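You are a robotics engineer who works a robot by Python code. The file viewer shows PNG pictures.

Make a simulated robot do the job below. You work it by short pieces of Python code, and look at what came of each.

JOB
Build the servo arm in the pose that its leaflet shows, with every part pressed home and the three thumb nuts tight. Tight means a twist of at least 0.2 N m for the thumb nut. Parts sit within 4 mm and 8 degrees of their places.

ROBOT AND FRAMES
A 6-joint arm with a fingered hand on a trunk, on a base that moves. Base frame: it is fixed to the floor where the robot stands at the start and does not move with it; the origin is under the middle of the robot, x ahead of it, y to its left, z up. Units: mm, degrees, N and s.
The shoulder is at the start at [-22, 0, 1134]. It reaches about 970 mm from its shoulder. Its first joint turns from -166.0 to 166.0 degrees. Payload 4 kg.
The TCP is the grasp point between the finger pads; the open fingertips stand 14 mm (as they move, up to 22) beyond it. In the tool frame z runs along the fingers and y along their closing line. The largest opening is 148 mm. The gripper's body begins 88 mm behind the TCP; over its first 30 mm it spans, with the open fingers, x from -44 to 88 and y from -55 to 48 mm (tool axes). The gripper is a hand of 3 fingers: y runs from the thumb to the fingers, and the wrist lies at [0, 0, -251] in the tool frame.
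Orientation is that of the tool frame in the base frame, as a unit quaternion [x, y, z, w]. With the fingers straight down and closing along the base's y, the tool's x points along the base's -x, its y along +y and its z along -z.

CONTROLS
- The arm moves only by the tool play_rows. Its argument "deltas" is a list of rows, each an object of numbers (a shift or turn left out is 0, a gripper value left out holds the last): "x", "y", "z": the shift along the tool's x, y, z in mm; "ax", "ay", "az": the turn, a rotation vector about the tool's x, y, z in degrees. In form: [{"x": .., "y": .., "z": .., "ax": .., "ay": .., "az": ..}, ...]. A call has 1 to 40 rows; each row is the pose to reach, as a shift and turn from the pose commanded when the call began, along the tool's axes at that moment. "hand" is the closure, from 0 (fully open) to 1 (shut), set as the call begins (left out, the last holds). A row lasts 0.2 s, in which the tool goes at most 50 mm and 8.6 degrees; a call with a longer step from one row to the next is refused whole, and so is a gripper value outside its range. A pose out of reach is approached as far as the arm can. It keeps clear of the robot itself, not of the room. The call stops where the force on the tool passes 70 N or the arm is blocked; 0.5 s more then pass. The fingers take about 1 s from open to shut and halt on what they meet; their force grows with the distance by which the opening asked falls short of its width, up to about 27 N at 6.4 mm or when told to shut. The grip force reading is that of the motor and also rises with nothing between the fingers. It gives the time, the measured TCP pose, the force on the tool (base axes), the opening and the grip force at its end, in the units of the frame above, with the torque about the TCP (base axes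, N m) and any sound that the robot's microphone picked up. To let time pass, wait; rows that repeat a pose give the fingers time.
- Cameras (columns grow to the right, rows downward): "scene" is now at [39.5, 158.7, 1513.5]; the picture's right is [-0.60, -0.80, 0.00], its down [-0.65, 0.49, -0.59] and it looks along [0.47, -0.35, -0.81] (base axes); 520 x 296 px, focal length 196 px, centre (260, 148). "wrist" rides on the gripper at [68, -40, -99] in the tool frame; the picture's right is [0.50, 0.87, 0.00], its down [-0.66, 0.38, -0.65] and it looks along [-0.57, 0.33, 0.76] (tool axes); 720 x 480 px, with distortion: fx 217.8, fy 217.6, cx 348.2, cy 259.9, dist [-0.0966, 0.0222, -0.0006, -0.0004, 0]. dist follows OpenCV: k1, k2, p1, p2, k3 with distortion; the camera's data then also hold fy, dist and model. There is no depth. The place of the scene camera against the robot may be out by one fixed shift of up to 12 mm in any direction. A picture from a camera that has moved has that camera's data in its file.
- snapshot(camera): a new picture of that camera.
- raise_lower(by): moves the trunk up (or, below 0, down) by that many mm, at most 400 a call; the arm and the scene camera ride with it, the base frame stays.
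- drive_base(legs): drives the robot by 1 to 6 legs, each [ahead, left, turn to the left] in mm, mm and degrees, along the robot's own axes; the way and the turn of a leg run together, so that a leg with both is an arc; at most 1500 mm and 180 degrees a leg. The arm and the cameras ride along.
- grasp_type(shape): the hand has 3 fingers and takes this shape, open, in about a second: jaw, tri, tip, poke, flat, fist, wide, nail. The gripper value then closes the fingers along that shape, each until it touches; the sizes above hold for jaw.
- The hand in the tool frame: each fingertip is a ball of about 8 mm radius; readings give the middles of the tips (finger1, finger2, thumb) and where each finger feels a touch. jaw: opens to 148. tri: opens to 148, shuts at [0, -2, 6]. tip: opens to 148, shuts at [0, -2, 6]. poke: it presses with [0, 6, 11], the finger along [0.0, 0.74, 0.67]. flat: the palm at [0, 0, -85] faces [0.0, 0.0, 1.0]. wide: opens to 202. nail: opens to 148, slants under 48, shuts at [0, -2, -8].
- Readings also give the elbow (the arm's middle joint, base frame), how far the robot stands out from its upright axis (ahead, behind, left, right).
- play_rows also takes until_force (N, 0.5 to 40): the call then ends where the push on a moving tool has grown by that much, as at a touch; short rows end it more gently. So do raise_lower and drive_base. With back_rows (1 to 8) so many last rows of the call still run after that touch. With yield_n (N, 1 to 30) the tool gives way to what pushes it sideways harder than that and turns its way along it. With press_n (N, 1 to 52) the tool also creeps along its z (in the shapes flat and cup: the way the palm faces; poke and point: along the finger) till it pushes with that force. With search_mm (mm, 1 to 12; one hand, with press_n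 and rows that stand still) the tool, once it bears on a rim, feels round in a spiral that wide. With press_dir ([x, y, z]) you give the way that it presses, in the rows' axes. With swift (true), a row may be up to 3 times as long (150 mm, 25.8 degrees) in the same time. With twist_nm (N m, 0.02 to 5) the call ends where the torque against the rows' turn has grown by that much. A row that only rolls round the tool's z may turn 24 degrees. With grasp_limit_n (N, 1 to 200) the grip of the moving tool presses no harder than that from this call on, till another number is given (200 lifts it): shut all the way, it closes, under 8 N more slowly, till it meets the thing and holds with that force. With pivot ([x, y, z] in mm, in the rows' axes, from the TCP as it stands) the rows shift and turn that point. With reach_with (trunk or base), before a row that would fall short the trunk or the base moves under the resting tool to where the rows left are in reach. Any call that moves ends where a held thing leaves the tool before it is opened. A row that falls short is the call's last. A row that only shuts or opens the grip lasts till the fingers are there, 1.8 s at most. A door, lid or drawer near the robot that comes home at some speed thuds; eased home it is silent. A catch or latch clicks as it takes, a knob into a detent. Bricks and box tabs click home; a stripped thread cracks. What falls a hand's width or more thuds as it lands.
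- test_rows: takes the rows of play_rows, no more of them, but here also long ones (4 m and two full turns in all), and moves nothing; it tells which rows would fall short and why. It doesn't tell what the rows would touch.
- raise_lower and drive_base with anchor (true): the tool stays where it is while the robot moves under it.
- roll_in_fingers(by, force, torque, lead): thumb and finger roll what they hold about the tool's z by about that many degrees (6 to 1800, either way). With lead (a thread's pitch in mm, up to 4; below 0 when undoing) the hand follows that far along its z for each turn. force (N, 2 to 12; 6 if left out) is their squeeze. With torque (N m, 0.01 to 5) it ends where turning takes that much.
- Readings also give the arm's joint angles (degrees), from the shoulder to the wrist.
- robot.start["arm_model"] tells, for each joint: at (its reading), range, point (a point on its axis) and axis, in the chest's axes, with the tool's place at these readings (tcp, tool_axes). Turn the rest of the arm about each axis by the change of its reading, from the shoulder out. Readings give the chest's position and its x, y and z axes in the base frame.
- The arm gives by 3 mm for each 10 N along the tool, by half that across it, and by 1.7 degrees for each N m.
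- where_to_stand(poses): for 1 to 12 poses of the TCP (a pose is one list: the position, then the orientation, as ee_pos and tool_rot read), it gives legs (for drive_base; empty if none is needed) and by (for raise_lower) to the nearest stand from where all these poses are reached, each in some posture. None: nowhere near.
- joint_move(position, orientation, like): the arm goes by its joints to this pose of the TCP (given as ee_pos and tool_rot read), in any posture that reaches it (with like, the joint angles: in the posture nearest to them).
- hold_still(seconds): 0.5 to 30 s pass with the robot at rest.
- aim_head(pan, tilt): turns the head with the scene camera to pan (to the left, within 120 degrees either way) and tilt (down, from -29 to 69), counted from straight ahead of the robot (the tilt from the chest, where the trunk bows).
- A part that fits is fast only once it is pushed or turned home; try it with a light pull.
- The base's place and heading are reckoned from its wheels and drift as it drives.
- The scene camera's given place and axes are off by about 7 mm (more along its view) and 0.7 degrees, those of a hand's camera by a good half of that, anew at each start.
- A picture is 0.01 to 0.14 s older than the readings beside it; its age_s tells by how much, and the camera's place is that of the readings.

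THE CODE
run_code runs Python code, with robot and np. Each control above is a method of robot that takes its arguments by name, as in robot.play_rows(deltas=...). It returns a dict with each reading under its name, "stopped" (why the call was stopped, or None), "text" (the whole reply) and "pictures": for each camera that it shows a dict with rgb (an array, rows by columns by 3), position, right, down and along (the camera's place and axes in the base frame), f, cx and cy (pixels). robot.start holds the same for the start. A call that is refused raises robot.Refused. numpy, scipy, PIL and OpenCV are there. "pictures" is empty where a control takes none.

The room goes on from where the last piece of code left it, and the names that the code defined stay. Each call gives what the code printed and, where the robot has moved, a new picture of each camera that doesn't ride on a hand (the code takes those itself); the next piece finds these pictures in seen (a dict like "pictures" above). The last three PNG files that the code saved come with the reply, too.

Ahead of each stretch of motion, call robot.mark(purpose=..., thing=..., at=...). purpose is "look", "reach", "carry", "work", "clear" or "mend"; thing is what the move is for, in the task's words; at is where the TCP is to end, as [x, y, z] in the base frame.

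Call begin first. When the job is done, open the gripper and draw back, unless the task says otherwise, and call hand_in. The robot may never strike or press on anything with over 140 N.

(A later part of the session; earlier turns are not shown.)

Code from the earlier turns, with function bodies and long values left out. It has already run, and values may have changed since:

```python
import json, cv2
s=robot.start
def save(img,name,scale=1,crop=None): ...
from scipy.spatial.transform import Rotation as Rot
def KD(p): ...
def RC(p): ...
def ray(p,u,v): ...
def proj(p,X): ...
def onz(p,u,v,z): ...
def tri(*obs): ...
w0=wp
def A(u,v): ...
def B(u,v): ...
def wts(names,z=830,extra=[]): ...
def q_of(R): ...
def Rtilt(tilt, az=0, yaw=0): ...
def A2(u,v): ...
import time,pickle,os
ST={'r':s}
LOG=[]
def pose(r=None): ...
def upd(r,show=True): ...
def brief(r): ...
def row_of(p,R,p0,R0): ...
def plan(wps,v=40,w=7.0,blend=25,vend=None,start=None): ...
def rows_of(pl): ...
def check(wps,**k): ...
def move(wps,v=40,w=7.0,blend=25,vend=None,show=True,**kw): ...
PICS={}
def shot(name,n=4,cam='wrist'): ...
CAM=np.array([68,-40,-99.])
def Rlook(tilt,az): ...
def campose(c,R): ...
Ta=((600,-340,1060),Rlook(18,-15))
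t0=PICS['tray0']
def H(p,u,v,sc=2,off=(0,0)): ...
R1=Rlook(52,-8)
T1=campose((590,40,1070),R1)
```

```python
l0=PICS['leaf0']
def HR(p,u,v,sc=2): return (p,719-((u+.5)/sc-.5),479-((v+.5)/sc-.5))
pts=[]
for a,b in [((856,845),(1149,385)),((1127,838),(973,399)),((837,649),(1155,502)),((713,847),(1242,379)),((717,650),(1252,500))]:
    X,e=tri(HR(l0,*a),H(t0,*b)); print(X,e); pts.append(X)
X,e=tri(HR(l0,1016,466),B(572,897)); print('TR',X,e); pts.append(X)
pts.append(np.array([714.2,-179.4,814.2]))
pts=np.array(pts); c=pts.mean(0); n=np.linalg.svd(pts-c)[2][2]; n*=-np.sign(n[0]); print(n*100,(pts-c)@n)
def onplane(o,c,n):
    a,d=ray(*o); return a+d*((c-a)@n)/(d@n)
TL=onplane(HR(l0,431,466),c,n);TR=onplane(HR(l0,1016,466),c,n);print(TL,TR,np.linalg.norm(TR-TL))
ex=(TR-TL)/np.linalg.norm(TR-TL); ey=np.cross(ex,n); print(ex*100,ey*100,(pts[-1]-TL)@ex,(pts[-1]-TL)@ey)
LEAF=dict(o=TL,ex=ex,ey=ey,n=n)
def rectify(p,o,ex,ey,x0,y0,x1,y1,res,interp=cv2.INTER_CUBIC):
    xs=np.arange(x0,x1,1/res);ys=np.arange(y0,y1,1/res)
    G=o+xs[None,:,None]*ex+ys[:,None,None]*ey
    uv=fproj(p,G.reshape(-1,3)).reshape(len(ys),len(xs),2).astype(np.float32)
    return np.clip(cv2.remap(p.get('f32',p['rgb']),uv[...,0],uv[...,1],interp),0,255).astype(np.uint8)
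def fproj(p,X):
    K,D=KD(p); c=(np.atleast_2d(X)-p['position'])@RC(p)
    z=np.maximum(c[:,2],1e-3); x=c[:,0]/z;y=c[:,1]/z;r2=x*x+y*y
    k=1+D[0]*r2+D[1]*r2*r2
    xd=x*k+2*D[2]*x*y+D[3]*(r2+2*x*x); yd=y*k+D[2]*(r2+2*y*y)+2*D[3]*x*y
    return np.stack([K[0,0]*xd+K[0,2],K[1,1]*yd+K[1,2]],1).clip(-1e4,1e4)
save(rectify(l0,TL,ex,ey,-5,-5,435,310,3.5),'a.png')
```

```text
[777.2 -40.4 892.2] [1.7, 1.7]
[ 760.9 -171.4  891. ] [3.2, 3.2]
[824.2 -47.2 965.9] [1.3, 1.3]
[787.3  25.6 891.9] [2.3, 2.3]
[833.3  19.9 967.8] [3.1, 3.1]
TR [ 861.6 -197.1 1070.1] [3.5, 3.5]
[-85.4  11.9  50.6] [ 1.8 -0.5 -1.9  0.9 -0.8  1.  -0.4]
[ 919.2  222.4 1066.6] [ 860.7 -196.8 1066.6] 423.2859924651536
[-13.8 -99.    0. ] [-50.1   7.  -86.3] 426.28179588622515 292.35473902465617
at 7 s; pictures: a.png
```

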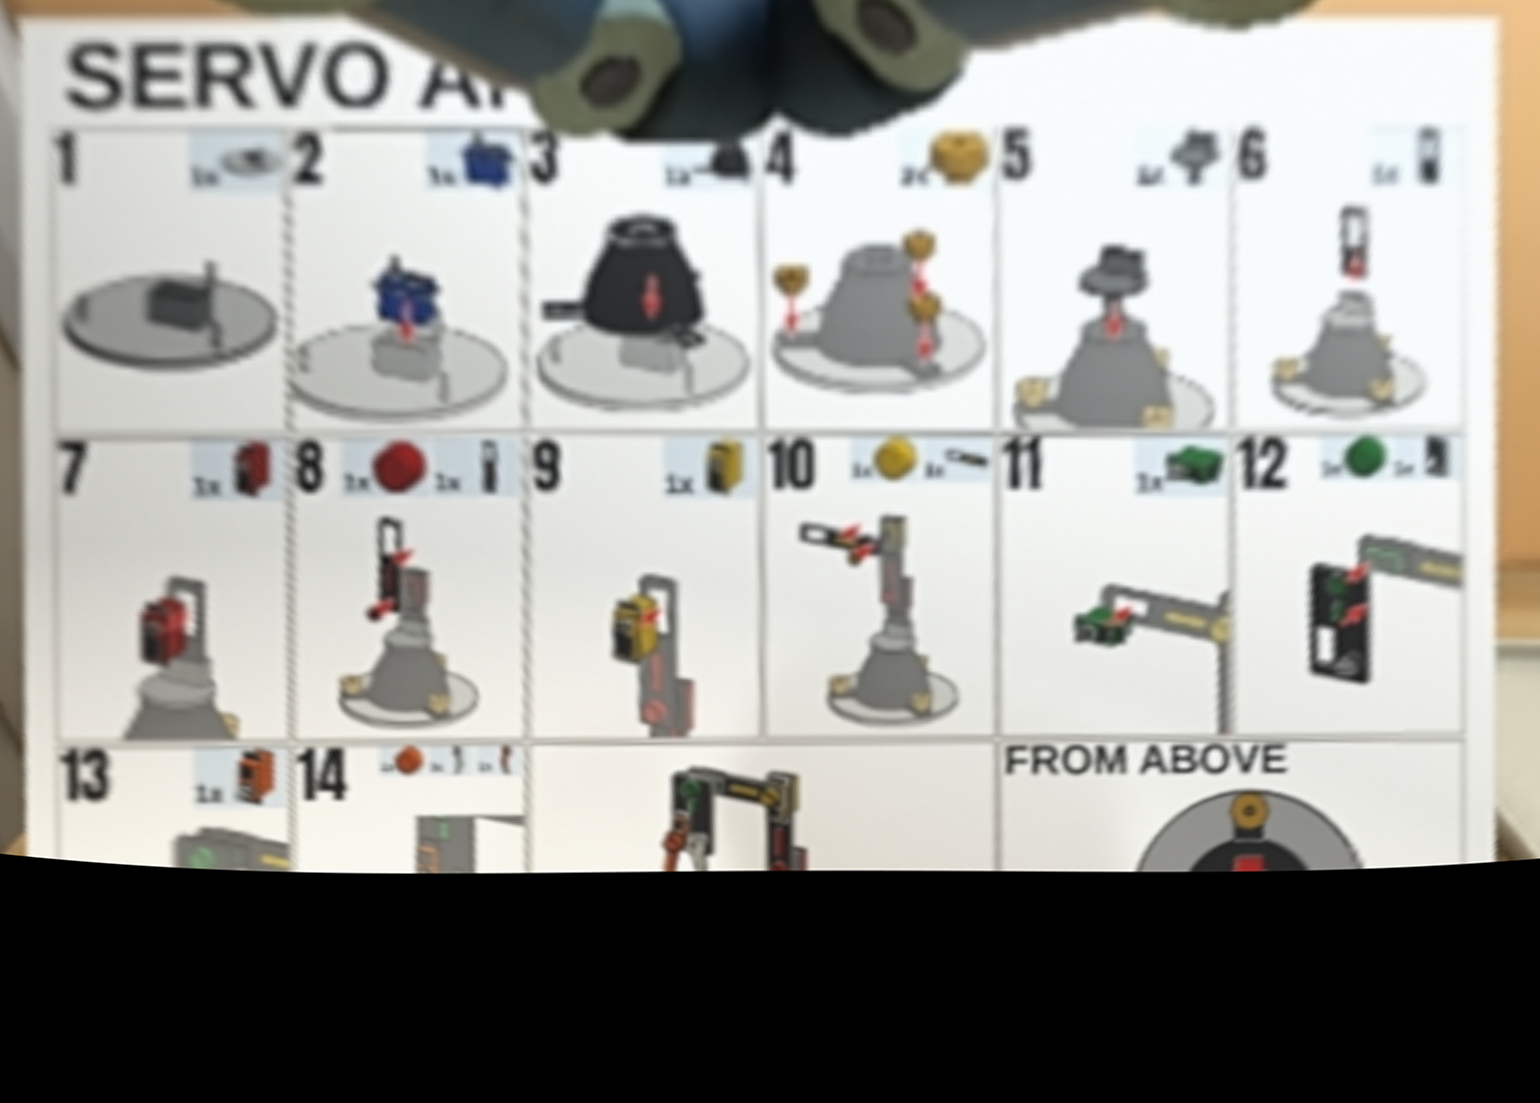

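```python
RL=Rlook(67,-8)
def leafpose(x,y,d=118): return campose(TL+x*ex+y*ey+d*n,RL)
stops=[('L1',235,116),('L2',290,200),('L3',115,200),('L4',115,284),('L5',290,284)]
for nm,x,y in stops:
    p_,R_=leafpose(x,y); print(nm,p_,'tip clearance',(p_+R_@np.array([0,0,6])-TL)@n-8, 'body low z',min((p_+R_@np.array([a,b,c_]))[2] for a in(-44,88) for b in(-55,48) for c_ in(-88,-118)))
ok=check([leafpose(x,y) for _,x,y in stops],blend=0)
```

```text
L1 [ 848.7   -4.5 1060.2] tip clearance 16.010311250055015 body low z 999.0748752532347
L2 [799.  -53.1 987.7] tip clearance 16.010311250055025 body low z 926.6137841467058
L3 [823.2 120.2 987.7] tip clearance 16.010311250054972 body low z 926.6094888570277
L4 [781.1 126.1 915.2] tip clearance 16.010311250055054 body low z 854.1470478023145
L5 [756.9 -47.2 915.2] tip clearance 16.010311250055093 body low z 854.1513430919927
19 rows: would fall short: row 19 (row 19: joint 4 at its end (1 is at the shoulder); short by 15.0 mm and 1.0 degrees; another posture of the arm reaches the last pose; with reach_with the robot looks for a place from which the rows are in reach)
fingertips at the last pose, as now bent (base frame): [[761.0, -42.0, 910.0], [764.0, -47.0, 918.0], [759.0, -51.0, 911.0]]
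at 7 s; pictures: scene
```

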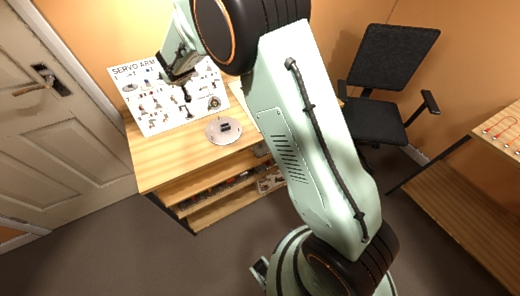

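```python
AM=s['arm_model']; JI=[0,1,3,4,5,6]
JR=np.array(AM['range'])[JI]; J0=np.array(AM['at'])[JI]
def fk(q,r=None,links=False):
    r=r or ST['r']
    R=np.eye(3);t=np.zeros(3);pts=[]
    for k,j in enumerate(JI):
        a=np.array(AM['axis'][j]);a=a/np.linalg.norm(a);c=np.array(AM['point'][j])
        pts.append(R@c+t)
        Rj=Rot.from_rotvec(a*np.radians(q[k]-J0[k])).as_matrix()
        t=t+R@(c-Rj@c);R=R@Rj
    C=np.array(r['chest axes']).T;o=np.array(r['chest position'])
    if links: return [o+C@x for x in pts]
    return o+C@(R@np.array(AM['tcp'])+t),C@R@np.array(AM['tool_axes']).T
def qnow(): return np.array(ST['r']['joint angles'])[JI]
from scipy.optimize import least_squares
def ik(p,R,q0=None,r=None):
    q0=qnow() if q0 is None else q0
    def f(q):
        a,b=fk(q,r); return np.r_[a-p,Rot.from_matrix(b.T@R).as_rotvec()*300]
    z=least_squares(f,q0); return z.x,np.linalg.norm(z.fun)
def jpath(wps,**k):
    q=qnow();out=[]
    for p,R in plan(wps,**k):
        q,e=ik(p,R,q);out.append(np.r_[q,e])
    return np.array(out)
print(fk(qnow())[0],pose()[0])
def leafpose(x,y,tilt,az):
    R=Rlook(tilt,az); d=(R@(CAM-np.array([0,0,6])))@n+8+16
    return campose(TL+x*ex+y*ey+d*n,R)
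stops=[('L1',235,116,66,-14),('L2',290,200,66,-16),('L3',115,200,66,-8),('L4',115,276,58,-8),('L5',290,276,56,-16)]
W=[leafpose(*a[1:]) for a in stops]
for p_,R_ in W: print(p_,min((p_+R_@np.array([a,b,c_]))[2] for a in(-44,88) for b in(-55,48) for c_ in(-88,-118)))
print(jpath(W,blend=0))
print('stud',tri(H(t0,1108,195),A(641,440)))
```

```text
[ 717.    21.9 1073.1] [ 716.1   21.4 1072.5]
[ 846.   -17.1 1058.5] 999.5864160220947
[795.6 -69.9 985.8] 926.8955309333651
[822.4 120.3 986.4] 927.4034658097213
[777.6 126.6 909.3] 867.9833201960461
[749.  -63.9 905.7] 868.9184103508311
[[  -5.    31.    90.7  -98.3   11.2   46.     0. ]
 [  -4.5   35.3   85.4 -106.7   13.    54.6    0. ]
 [  -4.    41.    77.7 -112.3   15.2   60.2    0. ]
 [  -3.6   47.4   68.4 -113.6   17.1   61.5    0. ]
 [  -2.3   48.5   71.1 -126.4   19.4   74.7    0. ]
 [  -0.7   48.4   76.8 -138.8   22.6   87.7    0. ]
 [   0.1   48.9   80.7 -145.7   25.8   94.9    0. ]
 [  -3.    49.4   79.4 -141.9   26.    91.6    0. ]
 [  -6.    50.3   77.5 -137.9   26.    87.9    0. ]
 [  -9.    51.5   75.  -133.5   25.8   83.7    0. ]
 [ -11.9   53.    71.8 -128.6   25.6   79.     0. ]
 [ -14.    54.3   70.3 -125.    25.3   75.8    0. ]
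 [ -14.4   54.7   73.5 -125.    25.1   77.2    0. ]
 [ -14.5   55.4   76.1 -125.1   24.6   78.6    0. ]
 [ -11.6   53.8   79.5 -129.9   24.5   83.2    0. ]
 [  -8.5   52.6   82.2 -134.4   24.3   87.2    0. ]
 [  -5.3   51.6   84.3 -138.6   23.9   90.9    0. ]
 [  -2.2   50.9   85.7 -142.4   23.4   94.     0. ]
 [  -0.4   50.6   86.4 -144.5   23.    95.7    0. ]
 [   0.7   50.4   86.6 -145.7   22.8   96.6    0. ]]
stud (array([678.7, -85.9, 836.9]), [15.3, 15.3])
at 7 s; pictures: none, as the robot has not moved
```

```python
for a,wp_ in list(zip(stops,W))[:3]:
    robot.mark(purpose='look',thing='leaflet',at=list(wp_[0]))
    r=move([wp_],v=35)
    if r['stopped'] or np.linalg.norm(r['wrist_force'])>5: break
    shot(a[0],8)
save(rectify(PICS['L1'],TL,ex,ey,70,25,420,125,4.4),'a.png')
save(rectify(PICS['L2'],TL,ex,ey,205,112,420,210,7),'b.png')
save(rectify(PICS['L3'],TL,ex,ey,5,112,220,210,7),'c.png')
```

```text
t 8.3 pos [844.5, -17.5, 1057.3] rot [0.317, 0.776, 0.076, 0.539] F [-0.1, -0.5, -0.4] T [-0.01, 0.03, 0.02] open 0.0 gf 27.6 stopped None
    fingertips: [[5.0, 2.7, 4.9], [-5.0, 3.0, 5.7], [0.0, -5.0, 5.1]]
    joint angles: [-3.5, 49.2, 0.0, 65.8, -113.1, 17.7, 61.3]
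    joints allow a turn about the tool's z of: [110.0, -230.0]
t 9.7 pos [796.7, -68.6, 987.3] rot [0.324, 0.773, 0.067, 0.54] F [-0.6, 0.0, 0.3] T [0.01, 0.01, -0.04] open 0.0 gf 26.6 stopped None
    fingertips: [[5.0, 2.7, 4.9], [-5.0, 3.0, 5.7], [0.0, -5.0, 5.1]]
    joint angles: [0.6, 48.9, 0.0, 80.4, -146.7, 25.4, 95.5]
    joints allow a turn about the tool's z of: [80.0, -260.0]
t 11.8 pos [823.7, 120.5, 985.6] rot [0.274, 0.794, 0.102, 0.534] F [-0.4, -0.5, 0.0] T [-0.03, 0.02, 0.03] open 0.0 gf 27.3 stopped None
    fingertips: [[5.0, 2.7, 4.9], [-5.0, 3.0, 5.7], [0.0, -5.0, 5.1]]
    joint angles: [-13.9, 54.6, 0.0, 68.3, -123.3, 25.2, 73.5]
    joints allow a turn about the tool's z of: [100.0, -240.0]
at 12 s; pictures: scene, a.png, b.png, c.png
```

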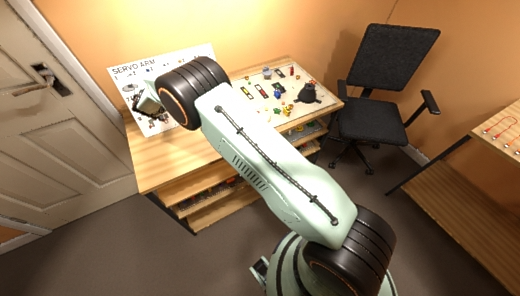

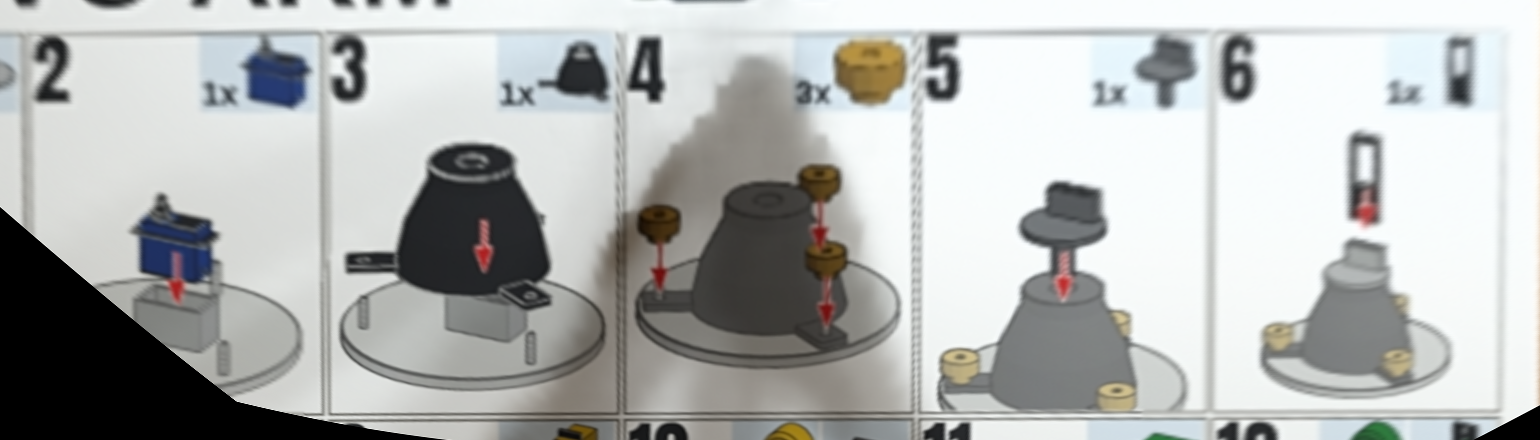

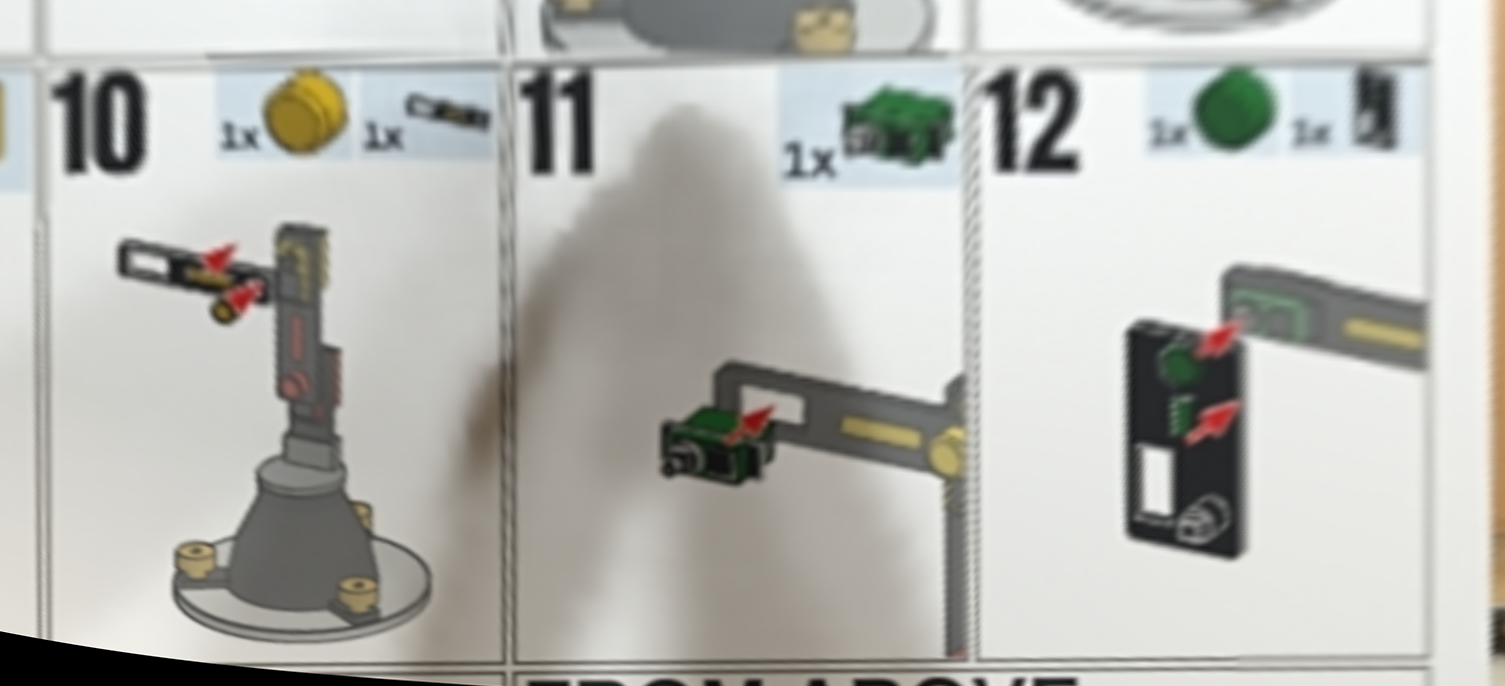

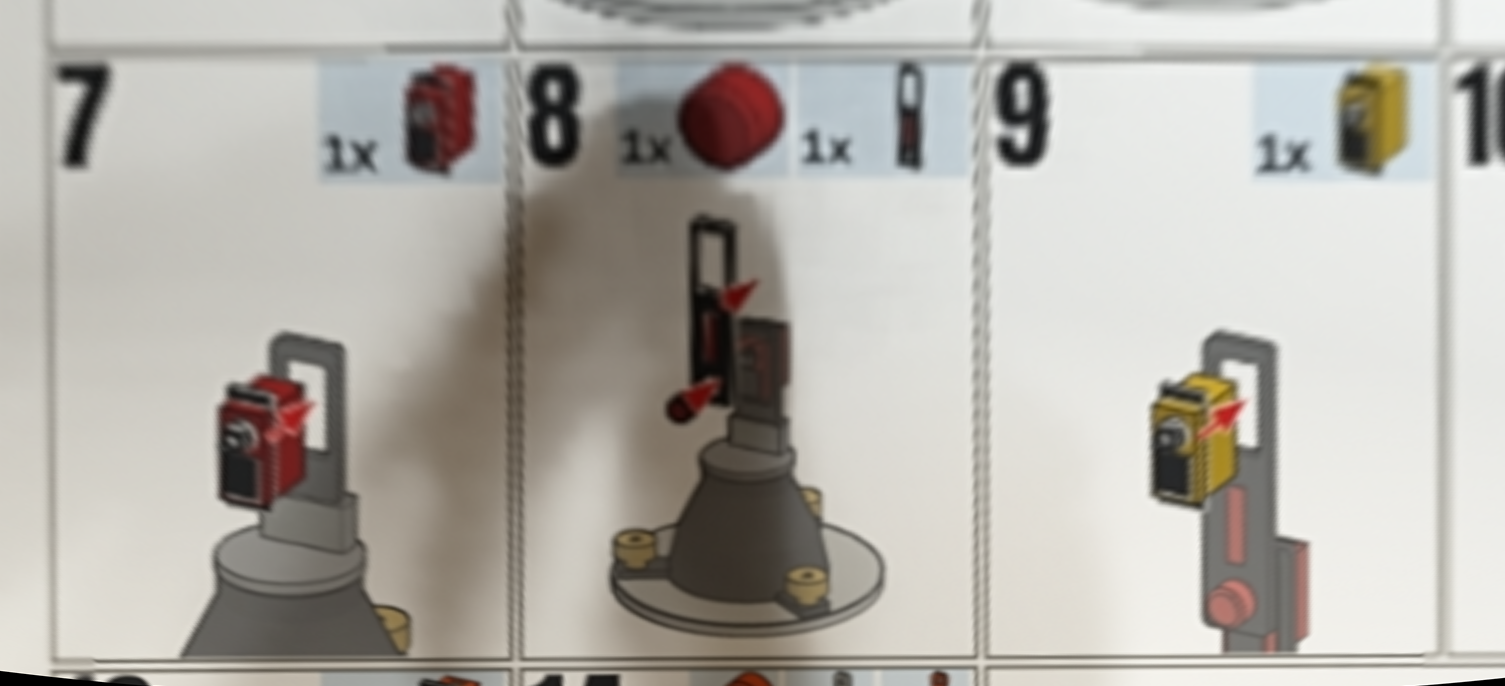

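```python
for a,wp_ in list(zip(stops,W))[3:]:
    robot.mark(purpose='look',thing='leaflet',at=list(wp_[0]))
    r=move([wp_],v=35)
    if r['stopped'] or np.linalg.norm(r['wrist_force'])>5: break
    shot(a[0],8)
save(rectify(PICS['L4'],TL,ex,ey,5,202,160,296,9),'a.png')
save(rectify(PICS['L5'],TL,ex,ey,165,202,275,296,11),'b.png')
save(rectify(PICS['L5'],TL,ex,ey,275,202,420,296,10),'c.png')
```

```text
t 13.0 pos [777.6, 126.3, 910.8] rot [0.285, 0.825, 0.096, 0.478] F [-0.1, 1.1, -0.8] T [-0.01, -0.01, 0.02] open 0.0 gf 27.3 stopped None
    fingertips: [[5.0, 2.7, 4.9], [-5.0, 3.0, 5.7], [0.0, -5.0, 5.1]]
    joint angles: [-14.7, 55.7, 0.0, 75.8, -125.6, 24.9, 79.3]
    joints allow a turn about the tool's z of: [90.0, -250.0]
t 15.1 pos [747.2, -64.9, 905.6] rot [0.346, 0.813, 0.054, 0.465] F [-0.3, 0.1, -0.2] T [0.01, 0.0, 0.01] open 0.0 gf 27.0 stopped None
    fingertips: [[5.0, 2.7, 4.9], [-5.0, 3.0, 5.7], [0.0, -5.0, 5.1]]
    joint angles: [0.5, 50.5, 0.0, 86.4, -144.2, 22.8, 95.1]
    joints allow a turn about the tool's z of: [80.0, -270.0]
at 15 s; pictures: scene, a.png, b.png, c.png
```

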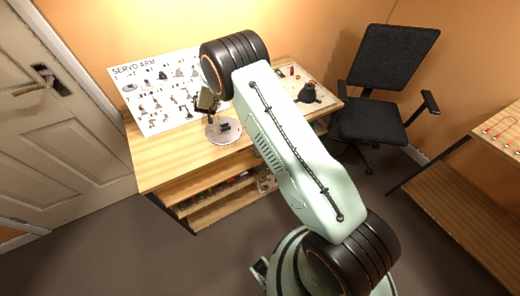

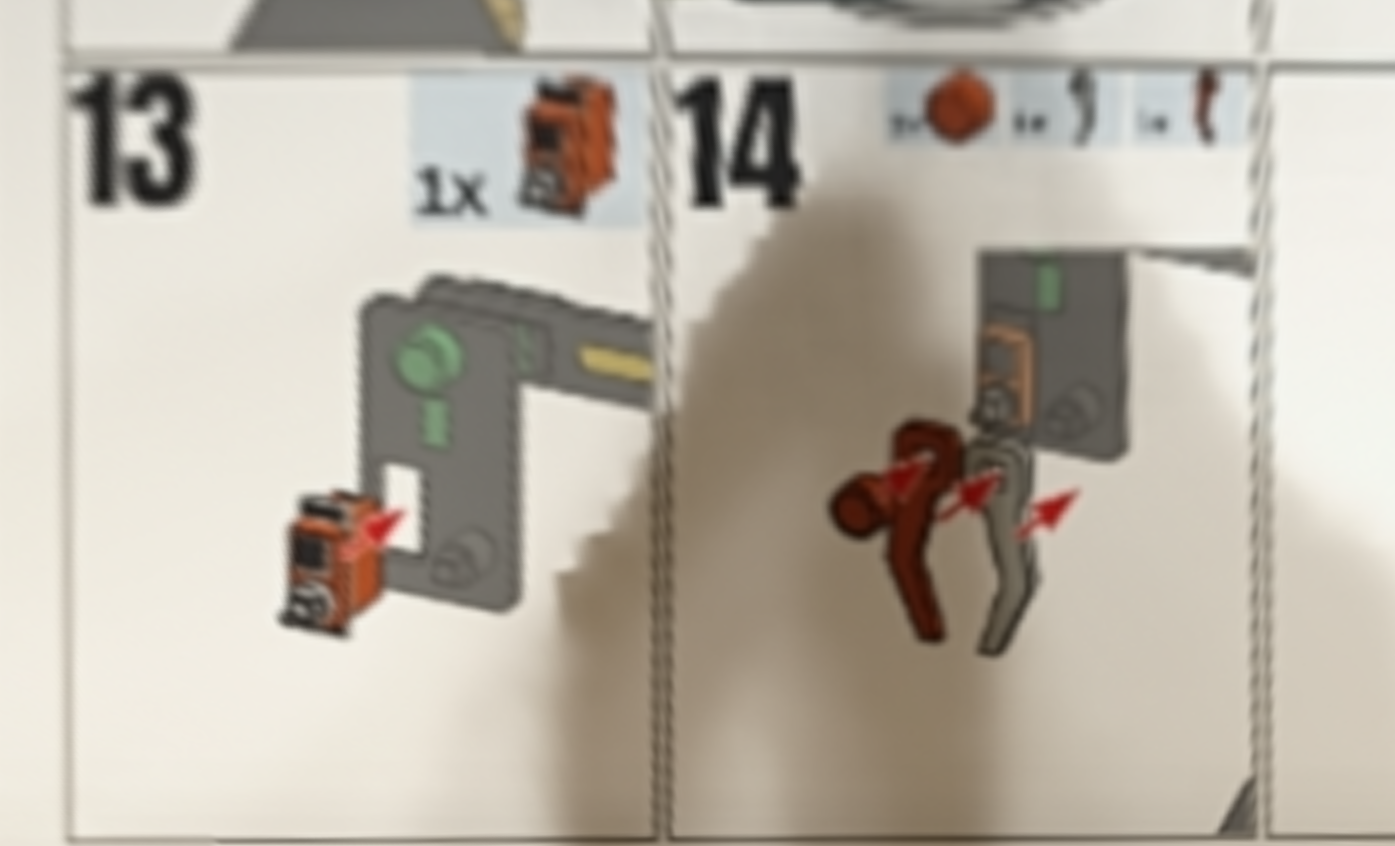

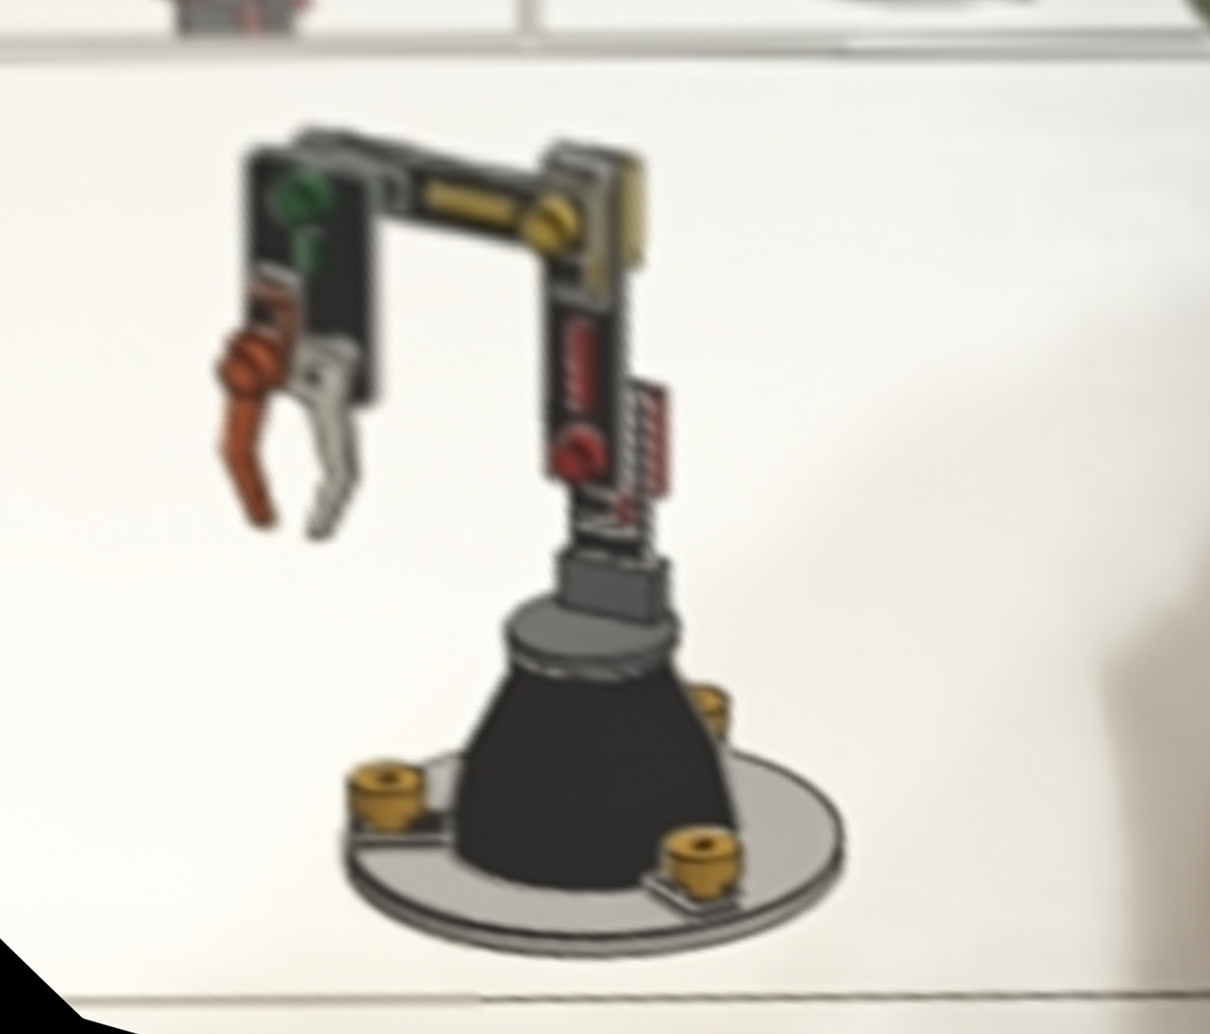

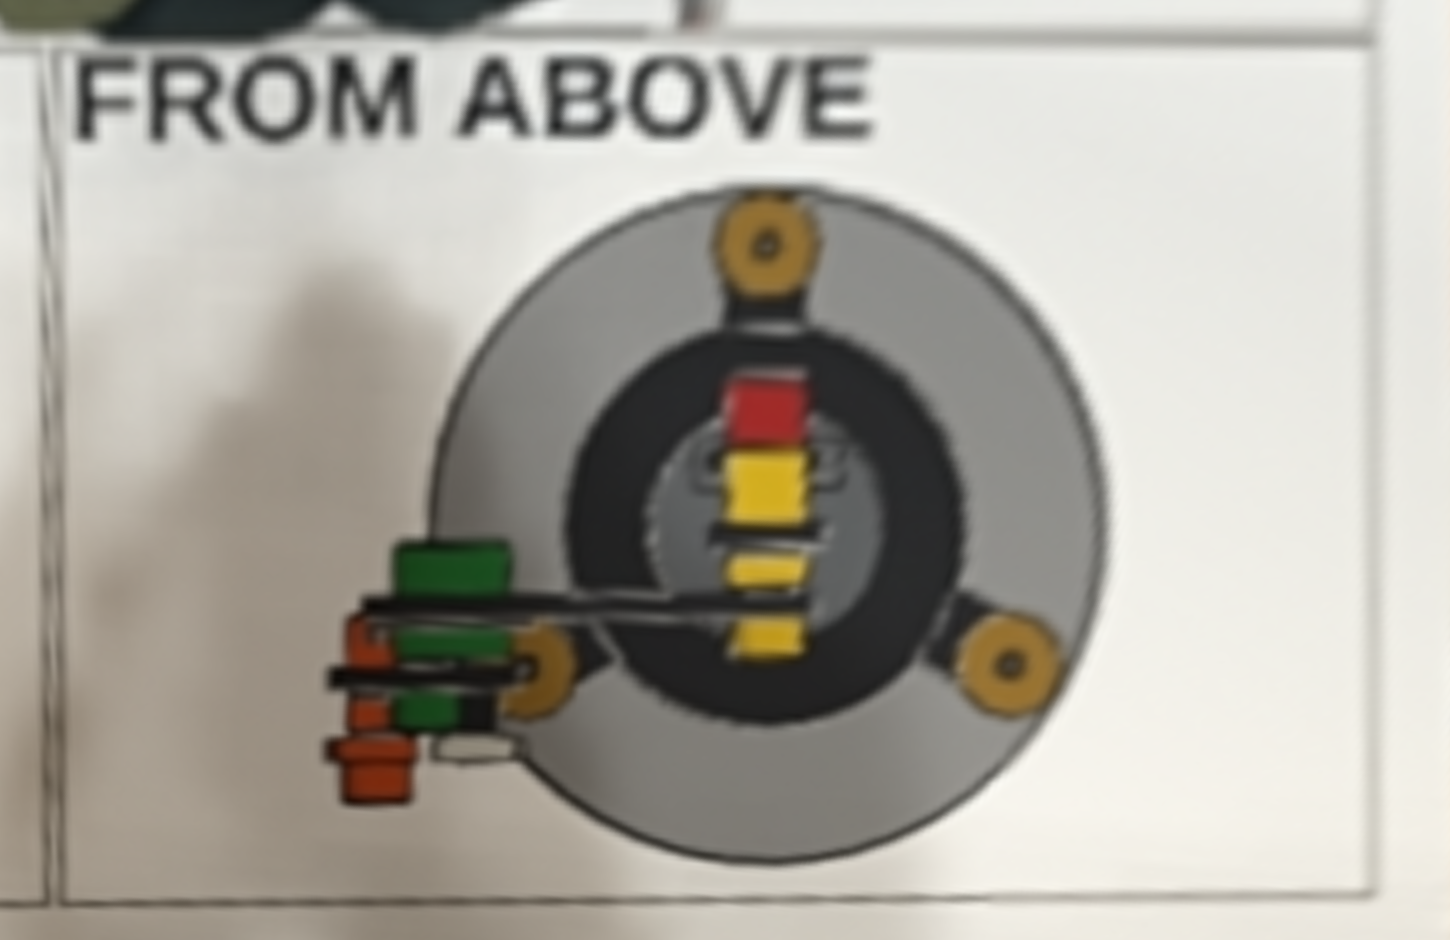

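```python
Tb=((545,-130,985),Rlook(-14,-8))
W=[((690,-75,965),Rlook(38,-22)),((610,-110,985),Rlook(10,-18)),Tb]
print(jpath(W))
check(W)
```

```text
[[   0.7   48.1   87.8 -138.3   19.8   89.9    0. ]
 [   1.    44.1   89.  -117.2   14.6   70.2    0. ]
 [   1.4   39.8   89.2  -72.3   13.2   26.8    0. ]
 [   2.6   37.    88.3  -37.    17.6   -8.5    0. ]
 [   4.6   35.8   86.6  -17.7   24.4  -29.4    0. ]
 [   6.5   35.3   84.2   -7.9   32.8  -40.9    0. ]
 [   8.3   35.6   81.2   -2.6   41.9  -47.8    0. ]
 [   9.9   36.5   77.8   -0.    50.7  -52.6    0. ]
 [  10.9   38.1   74.3    0.9   58.9  -56.7    0. ]
 [  11.8   40.1   70.7    1.    66.8  -60.3    0. ]
 [  12.4   41.9   67.8    0.8   73.1  -62.9    0. ]
 [  12.6   42.8   66.3    0.6   76.1  -64.1    0. ]
 [  12.8   43.5   65.3    0.4   78.3  -65.     0. ]]
13 rows: every row is in reach
fingertips at the last pose, as now bent (base frame): [[542.0, -124.0, 980.0], [550.0, -130.0, 978.0], [541.0, -133.0, 981.0]]
at 15 s; pictures: scene
```

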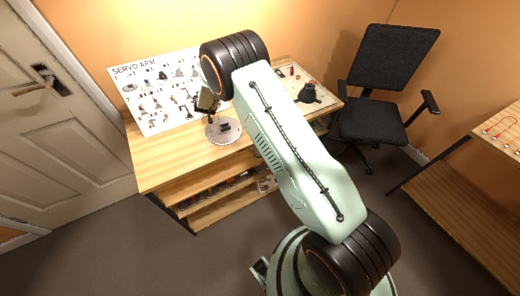

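```python
robot.mark(purpose='look',thing='base plate and bench edge',at=list(Tb[0]))
move(W,v=35,w=6)
p=shot('plate0',8); save(p['rgb'][::-1,::-1],'a.png',2)
```

```text
t 18.5 pos [545.4, -129.9, 985.0] rot [0.322, 0.939, -0.026, -0.118] F [-0.1, -0.8, 0.3] T [-0.02, -0.03, 0.0] open 0.0 gf 26.8 stopped None
    fingertips: [[5.0, 2.7, 4.9], [-5.0, 3.0, 5.7], [0.0, -5.0, 5.1]]
    joint angles: [12.7, 43.7, 0.0, 64.8, 0.1, 78.5, -65.0]
    joints allow a turn about the tool's z of: [230.0, -100.0]
at 19 s; pictures: scene, a.png
```

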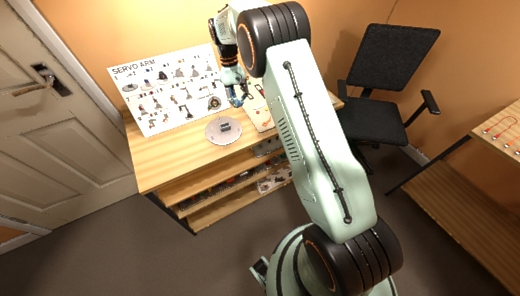

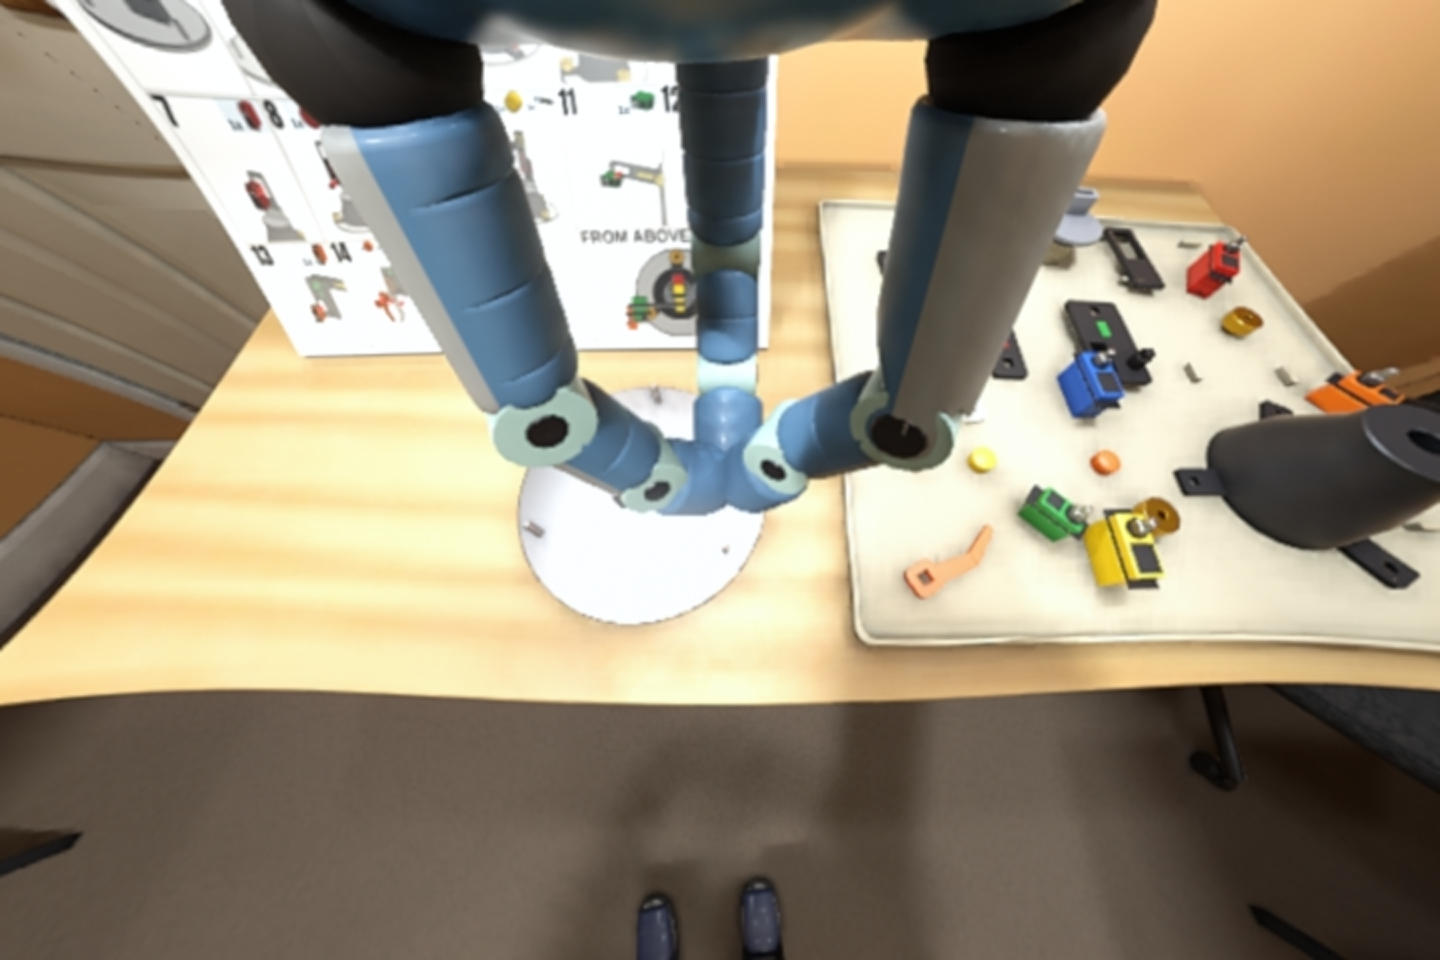

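```python
p0_=PICS['plate0']
for nm,a,b in [('ycap',(982,459),(735,144)),('ocap',(1105,461),(572,166)),('cone hole L',(1195,481),(456,158)),('cone hole near',(1395,570),(179,29)),('cone top',(1425,438),(294,232)),('nut2',(1246,315),(425,384)),('nut3',(1161,514),(509,82)),('blue shaft',(1109,352),(597,305)),('green stripe',(1103,329),(573,350)),('red shaft',(1240,241),(457,462)),('leafBR',(768,348),(943,281)),('stud',(656,388),(1104,192))]:
    print(nm,*tri(HR(p0_,*a),H(t0,*b)))
E=[onz(*HR(p0_,*a),803) for a in [(100,694),(400,694),(720,705),(1000,695),(1300,686)]]
print(np.array(E))
E=np.array(E); k=np.polyfit(E[:,1],E[:,0],1); print('edge x=',k[0],'*y+',k[1],np.degrees(np.arctan(k[0])))
print('feet',onz(*HR(p0_,657,897),40),onz(*HR(p0_,760,880),40))
for nm,a,z in [('nut1',(727,451),822),('gcap',(727,418),816),('bracket1',(525,408),810),('bracket2',(552,457),810),('turn',(612,425),810),('linkY1',(778,298),810),('linkY2',(781,405),810),('orservo',(325,332),838)]:
    print(nm,onz(*H(t0,*a),z))
print('turn',onz(*HR(p0_,1080,230),850),'studs',onz(*HR(p0_,540,532),812),onz(*HR(p0_,725,548),812),onz(*HR(p0_,658,401),812))
print(ST['r']['stands out'],ST['r']['robot x, y, heading'])
```

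```text
ycap [ 592.1 -315.6  819. ] [1.2, 1.2]
ocap [ 576.7 -413.1  819.3] [1.4, 1.4]
cone hole L [ 551.  -477.5  821. ] [0.8, 0.8]
cone hole near [ 473.9 -569.6  824. ] [0.4, 0.4]
cone top [ 541.8 -549.2  889. ] [2.5, 2.5]
nut2 [ 687.2 -617.8  833. ] [4.0, 4.0]
nut3 [ 529.7 -422.5  831.5] [1.1, 1.1]
blue shaft [ 646.4 -423.1  859.3] [2.2, 2.2]
green stripe [ 694.6 -473.7  826.1] [0.6, 0.6]
red shaft [ 761.1 -638.6  857.4] [0.2, 0.2]
leafBR [ 716.2 -177.3  812.7] [0.9, 0.9]
stud [675.  -86.  822.6] [6.6, 6.6]
[[ 515.9  280.5  803. ]
 [ 491.2   92.1  803. ]
 [ 464.8 -107.8  803. ]
 [ 442.8 -280.   803. ]
 [ 414.6 -480.9  803. ]]
edge x= 0.13245413060162978 *y+ 479.0012855270018 7.545142979397029
feet [82. 89. 40.] [  82.3 -108.    40. ]
nut1 [ 860.5 -377.5  822. ]
gcap [ 816.9 -368.2  816. ]
bracket1 [ 753.7 -563.5  810. ]
bracket2 [ 831.1 -578.1  810. ]
turn [ 801.2 -488.3  810. ]
linkY1 [ 702.3 -302.9  810. ]
linkY2 [ 818.7 -313.1  810. ]
orservo [ 610.6 -650.1  838. ]
turn [ 795.9 -489.8  850. ] studs [583.7   2.2 812. ] [ 557.4 -122.3  812. ] [677.7 -83.9 812. ]
[660.0, 271.0, 354.0, 260.0] [-0.7, -0.5, 0.0]
at 19 s; pictures: none, as the robot has not moved
```

```python
for a in [(1440,700),(1380,670),(1290,610),(1235,580),(1215,550),(1185,550),(1140,450),(1065,305),(1010,290),(1030,205),(1100,158),(835,300),(920,380)]:
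    o,d=ray(*B(*a)); t=(0-o[1])/d[1]; 
    t2=-((o[:2]-[-20,0])@d[:2])/(d[:2]@d[:2]); X=o+d*t2
    print(a,o+d*t,X,np.linalg.norm(X[:2]-[-20,0]).round())
th=np.radians(-7.5); N_=np.array([np.cos(th),np.sin(th),0]); L_=np.array([-np.sin(th),np.cos(th),0]); Z_=np.array([0,0,1.])
def fake(nn,ll,hd=-7.5):
    Rz=Rot.from_euler('z',hd,degrees=True).as_matrix()
    return {'chest axes':(Rz@np.array(s['chest axes']).T).T,'chest position':nn*N_+ll*L_+Rz@np.array(s['chest position'])}
C0=np.array([606,-68,0.])
for ll in [-260,-300,-340]:
    r=fake(195,ll); print('lat',ll)
    for nm,X in dict(nut1=(855,-375,827),turn=(798,-489,880),brk=(790,-570,822),red=(761,-638,835),orange=(605,-645,835),base=(606,-68,1000)).items():
        q,e=ik(np.array(X,float),Rlook(0,-8),np.array([0,60,50,0,70,-60.]),r); print('  ',nm,q,round(e,1))
    for z,dx in [(960,0),(1100,0),(1100,90),(1030,100)]:
        q,e=ik(C0+dx*L_-35*N_+z*Z_,Rlook(90,-7.5),np.array([-40,30,120,-120,60,60.]),r); print('   horiz',z,dx,q,round(e,1))
```

```text
(1440, 700) [  27.4    0.  1062.6] [  27.4    1.3 1062.3] 47.0
(1380, 670) [  29.2    0.  1046.7] [  29.1    1.1 1046.4] 49.0
(1290, 610) [  28.3    0.  1006.5] [  28.3    1.2 1006.1] 48.0
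(1235, 580) [ 33.    0.  976.9] [ 33.    0.7 976.6] 53.0
(1215, 550) [ 25.8   0.  952.2] [ 25.7   1.4 951.5] 46.0
(1185, 550) [ 38.1   0.  941.3] [ 38.1   0.2 941.2] 58.0
(1140, 450) [  0.2   0.  843.4] [  0.    1.7 842.2] 20.0
(1065, 305) [-81.    0.  621.5] [-77.  -15.2 639.8] 59.0
(1010, 290) [-71.8   0.  513.7] [-68.8 -12.  531.1] 50.0
(1030, 205) [-184.3    0.   401.9] [-151.9  -65.4  512.4] 147.0
(1100, 158) [-249.     0.   459.4] [-182.5 -104.   621.7] 193.0
(835, 300) [103.6   0.  -33.7] [101.1 -17.3  12.2] 122.0
(920, 380) [ 95.4   0.  498.7] [ 93.7 -14.2 519.5] 115.0
lat -260
   nut1 [  0.   81.6  12.1  -0.   79.2 -59.5] 0.2
   turn [ 10.1  60.9  46.8   1.4  65.3 -70.1] 0.0
   brk [ 16.4  73.7  30.2   2.1  69.4 -76.6] 0.0
   red [ 22.4  75.   25.7   2.8  72.8 -82.6] 0.0
   orange [ 30.4  49.4  82.    5.3  42.6 -93.6] 0.0
   base [-33.1  24.2  99.   -4.9  51.  -23.5] 0.0
   horiz 960 0 [ -58.    53.4  133.4 -121.1  100.6  125.8] 0.0
   horiz 1100 0 [ -60.7   27.3  141.2 -120.1   91.4  110. ] 0.0
   horiz 1100 90 [ -67.1   32.8  126.5 -113.9   88.8  101. ] 0.0
   horiz 1030 100 [ -66.6   44.2  122.5 -114.4   91.6  107.7] 0.0
lat -300
   nut1 [ -3.1  81.6  12.1  -0.4  79.1 -56.3] 1.0
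   turn [  6.8  59.4  49.8   0.9  63.8 -66.7] 0.0
   brk [ 13.3  69.6  38.6   1.8  64.9 -73.5] 0.0
   red [ 19.4  68.8  38.6   2.6  66.  -79.8] 0.0
   orange [ 27.   47.   87.2   5.   39.7 -90.2] 0.0
   base [-36.7  27.3  93.9  -5.3  53.3 -19.8] 0.0
   horiz 960 0 [ -61.4   53.6  127.6 -118.4   97.6  121. ] 0.0
   horiz 1100 0 [ -63.9   29.6  134.9 -117.    90.1  106.1] 0.0
   horiz 1100 90 [ -69.2   35.8  119.4 -111.8   87.9   96.8] 0.0
   horiz 1030 100 [ -68.6   46.4  115.3 -112.5   90.2  103. ] 0.0
lat -340
   nut1 [ -6.3  81.7  12.1  -0.8  78.8 -53.1] 3.5
   turn [  3.4  58.6  51.5   0.5  62.9 -63.1] 0.0
   brk [ 10.1  67.1  43.7   1.4  62.2 -70.2] 0.0
   red [ 16.2  65.2  46.1   2.2  62.  -76.7] 0.0
   orange [ 23.3  44.9  91.5   4.6  37.2 -86.4] 0.0
   base [-40.1  30.8  87.9  -5.5  55.9 -16.5] 0.0
   horiz 960 0 [ -64.2   54.4  121.3 -116.2   95.2  116.1] 0.0
   horiz 1100 0 [ -66.6   32.1  128.2 -114.4   89.   102. ] 0.0
   horiz 1100 90 [ -71.    39.   111.8 -110.1   87.1   92.4] 0.0
   horiz 1030 100 [ -70.4   49.   107.6 -110.8   88.9   98.1] 0.0
at 19 s; pictures: none, as the robot has not moved
```

```python
robot.mark(purpose='reach',thing='blue servo (stand at the bench)',at=[684,-514,985])
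r=upd(robot.drive_base(legs=[[181,-302,-7.5]]))
print(r['robot x, y, heading'],r['stands out'],r['chest position'])
p=shot('tray1',8); save(p['rgb'][::-1,::-1],'a.png',2)
```

```text
t 22.1 pos [682.5, -517.8, 985.0] rot [0.384, 0.915, -0.018, -0.121] F [-0.4, -0.4, 0.4] T [-0.02, 0.05, 0.0] open 0.0 gf 26.2 stopped None
    fingertips: [[5.0, 2.7, 4.9], [-5.0, 3.0, 5.7], [0.0, -5.0, 5.1]]
    joint angles: [12.6, 43.8, 0.0, 64.8, 0.1, 78.4, -64.9]
[159.6, -317.5, -7.6] [660.0, 271.0, 354.0, 260.0] [108.4, -310.5, 1138.1]
at 22 s; pictures: scene, a.png
```

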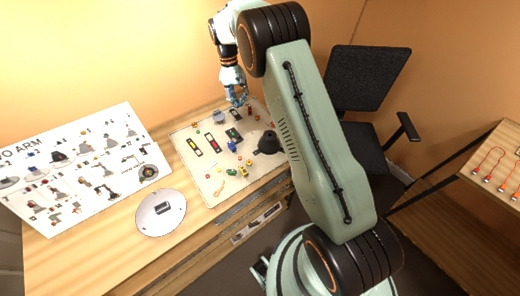

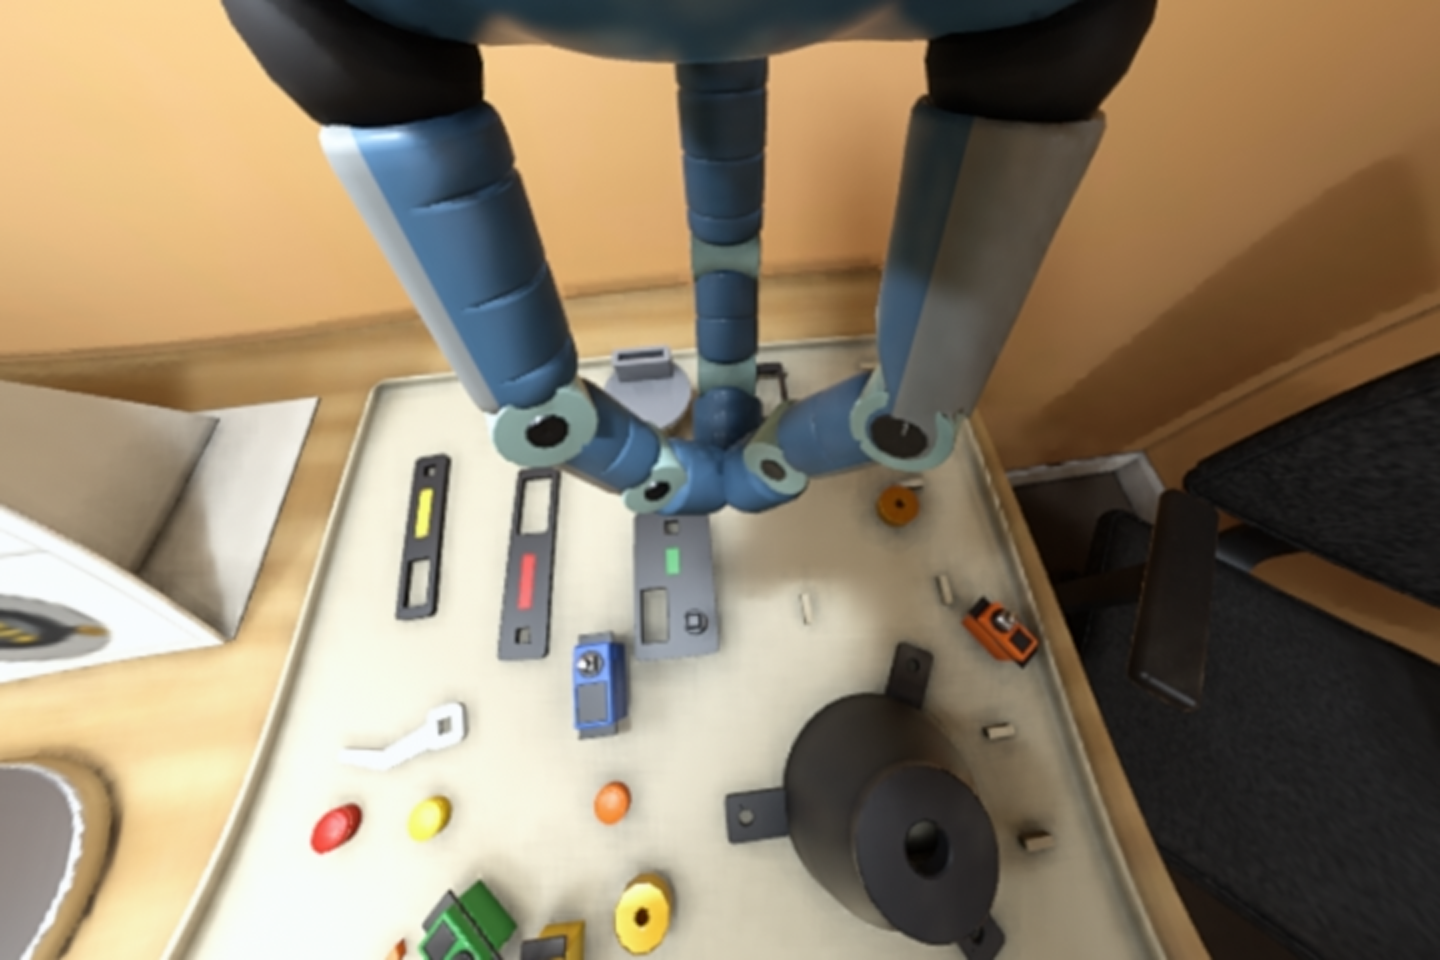

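```python
np.set_printoptions(precision=2,suppress=True,linewidth=170)
for k,p in PICS.items():
    print(k,p['R'].T@(p['position']-p['tcp']),Rot.from_matrix(p['R'].T@RC(p)).as_rotvec(degrees=True))
print(os.listdir('.'))
# sharper look at the fingers' geometry in the camera
for nm,p,tips in [('w0',dict(w0,tcp=np.array(s['ee_pos']),R=pose(s)[1]),s['fingertips']),('t0',t0,t0['tips'])]:
    print(nm,proj(p,p['tcp']+np.array(tips)@p['R'].T)*2+.5)
```

```text
tray0 [  67.28  -39.87 -100.6 ] [-37.03 -21.37  57.28]
leaf0 [  69.41  -39.76 -100.96] [-36.89 -21.41  57.36]
L1 [  67.9   -39.74 -101.22] [-37.02 -21.39  57.36]
L2 [  69.15  -39.09 -100.63] [-36.96 -21.24  57.35]
L3 [  67.12  -39.6  -100.1 ] [-36.98 -21.48  57.36]
L4 [ 69.5  -40.14 -99.04] [-36.77 -21.53  57.25]
L5 [ 66.77 -40.28 -99.88] [-37.05 -21.36  57.2 ]
plate0 [ 68.9  -41.31 -99.53] [-36.88 -21.28  57.26]
tray1 [ 69.29 -39.78 -99.89] [-37.04 -21.36  57.4 ]
['now.json', '.link', '.new', 'a.png', '.mark', 'c.png', '.shown', 'printed.txt', 'pics', 'b.png']
w0 [[977.64 364.31]
 [699.47 644.12]
 [421.93 364.07]]
t0 [[758.62 456.41]
 [700.3  532.63]
 [644.56 458.02]]
at 22 s; pictures: none, as the robot has not moved
```

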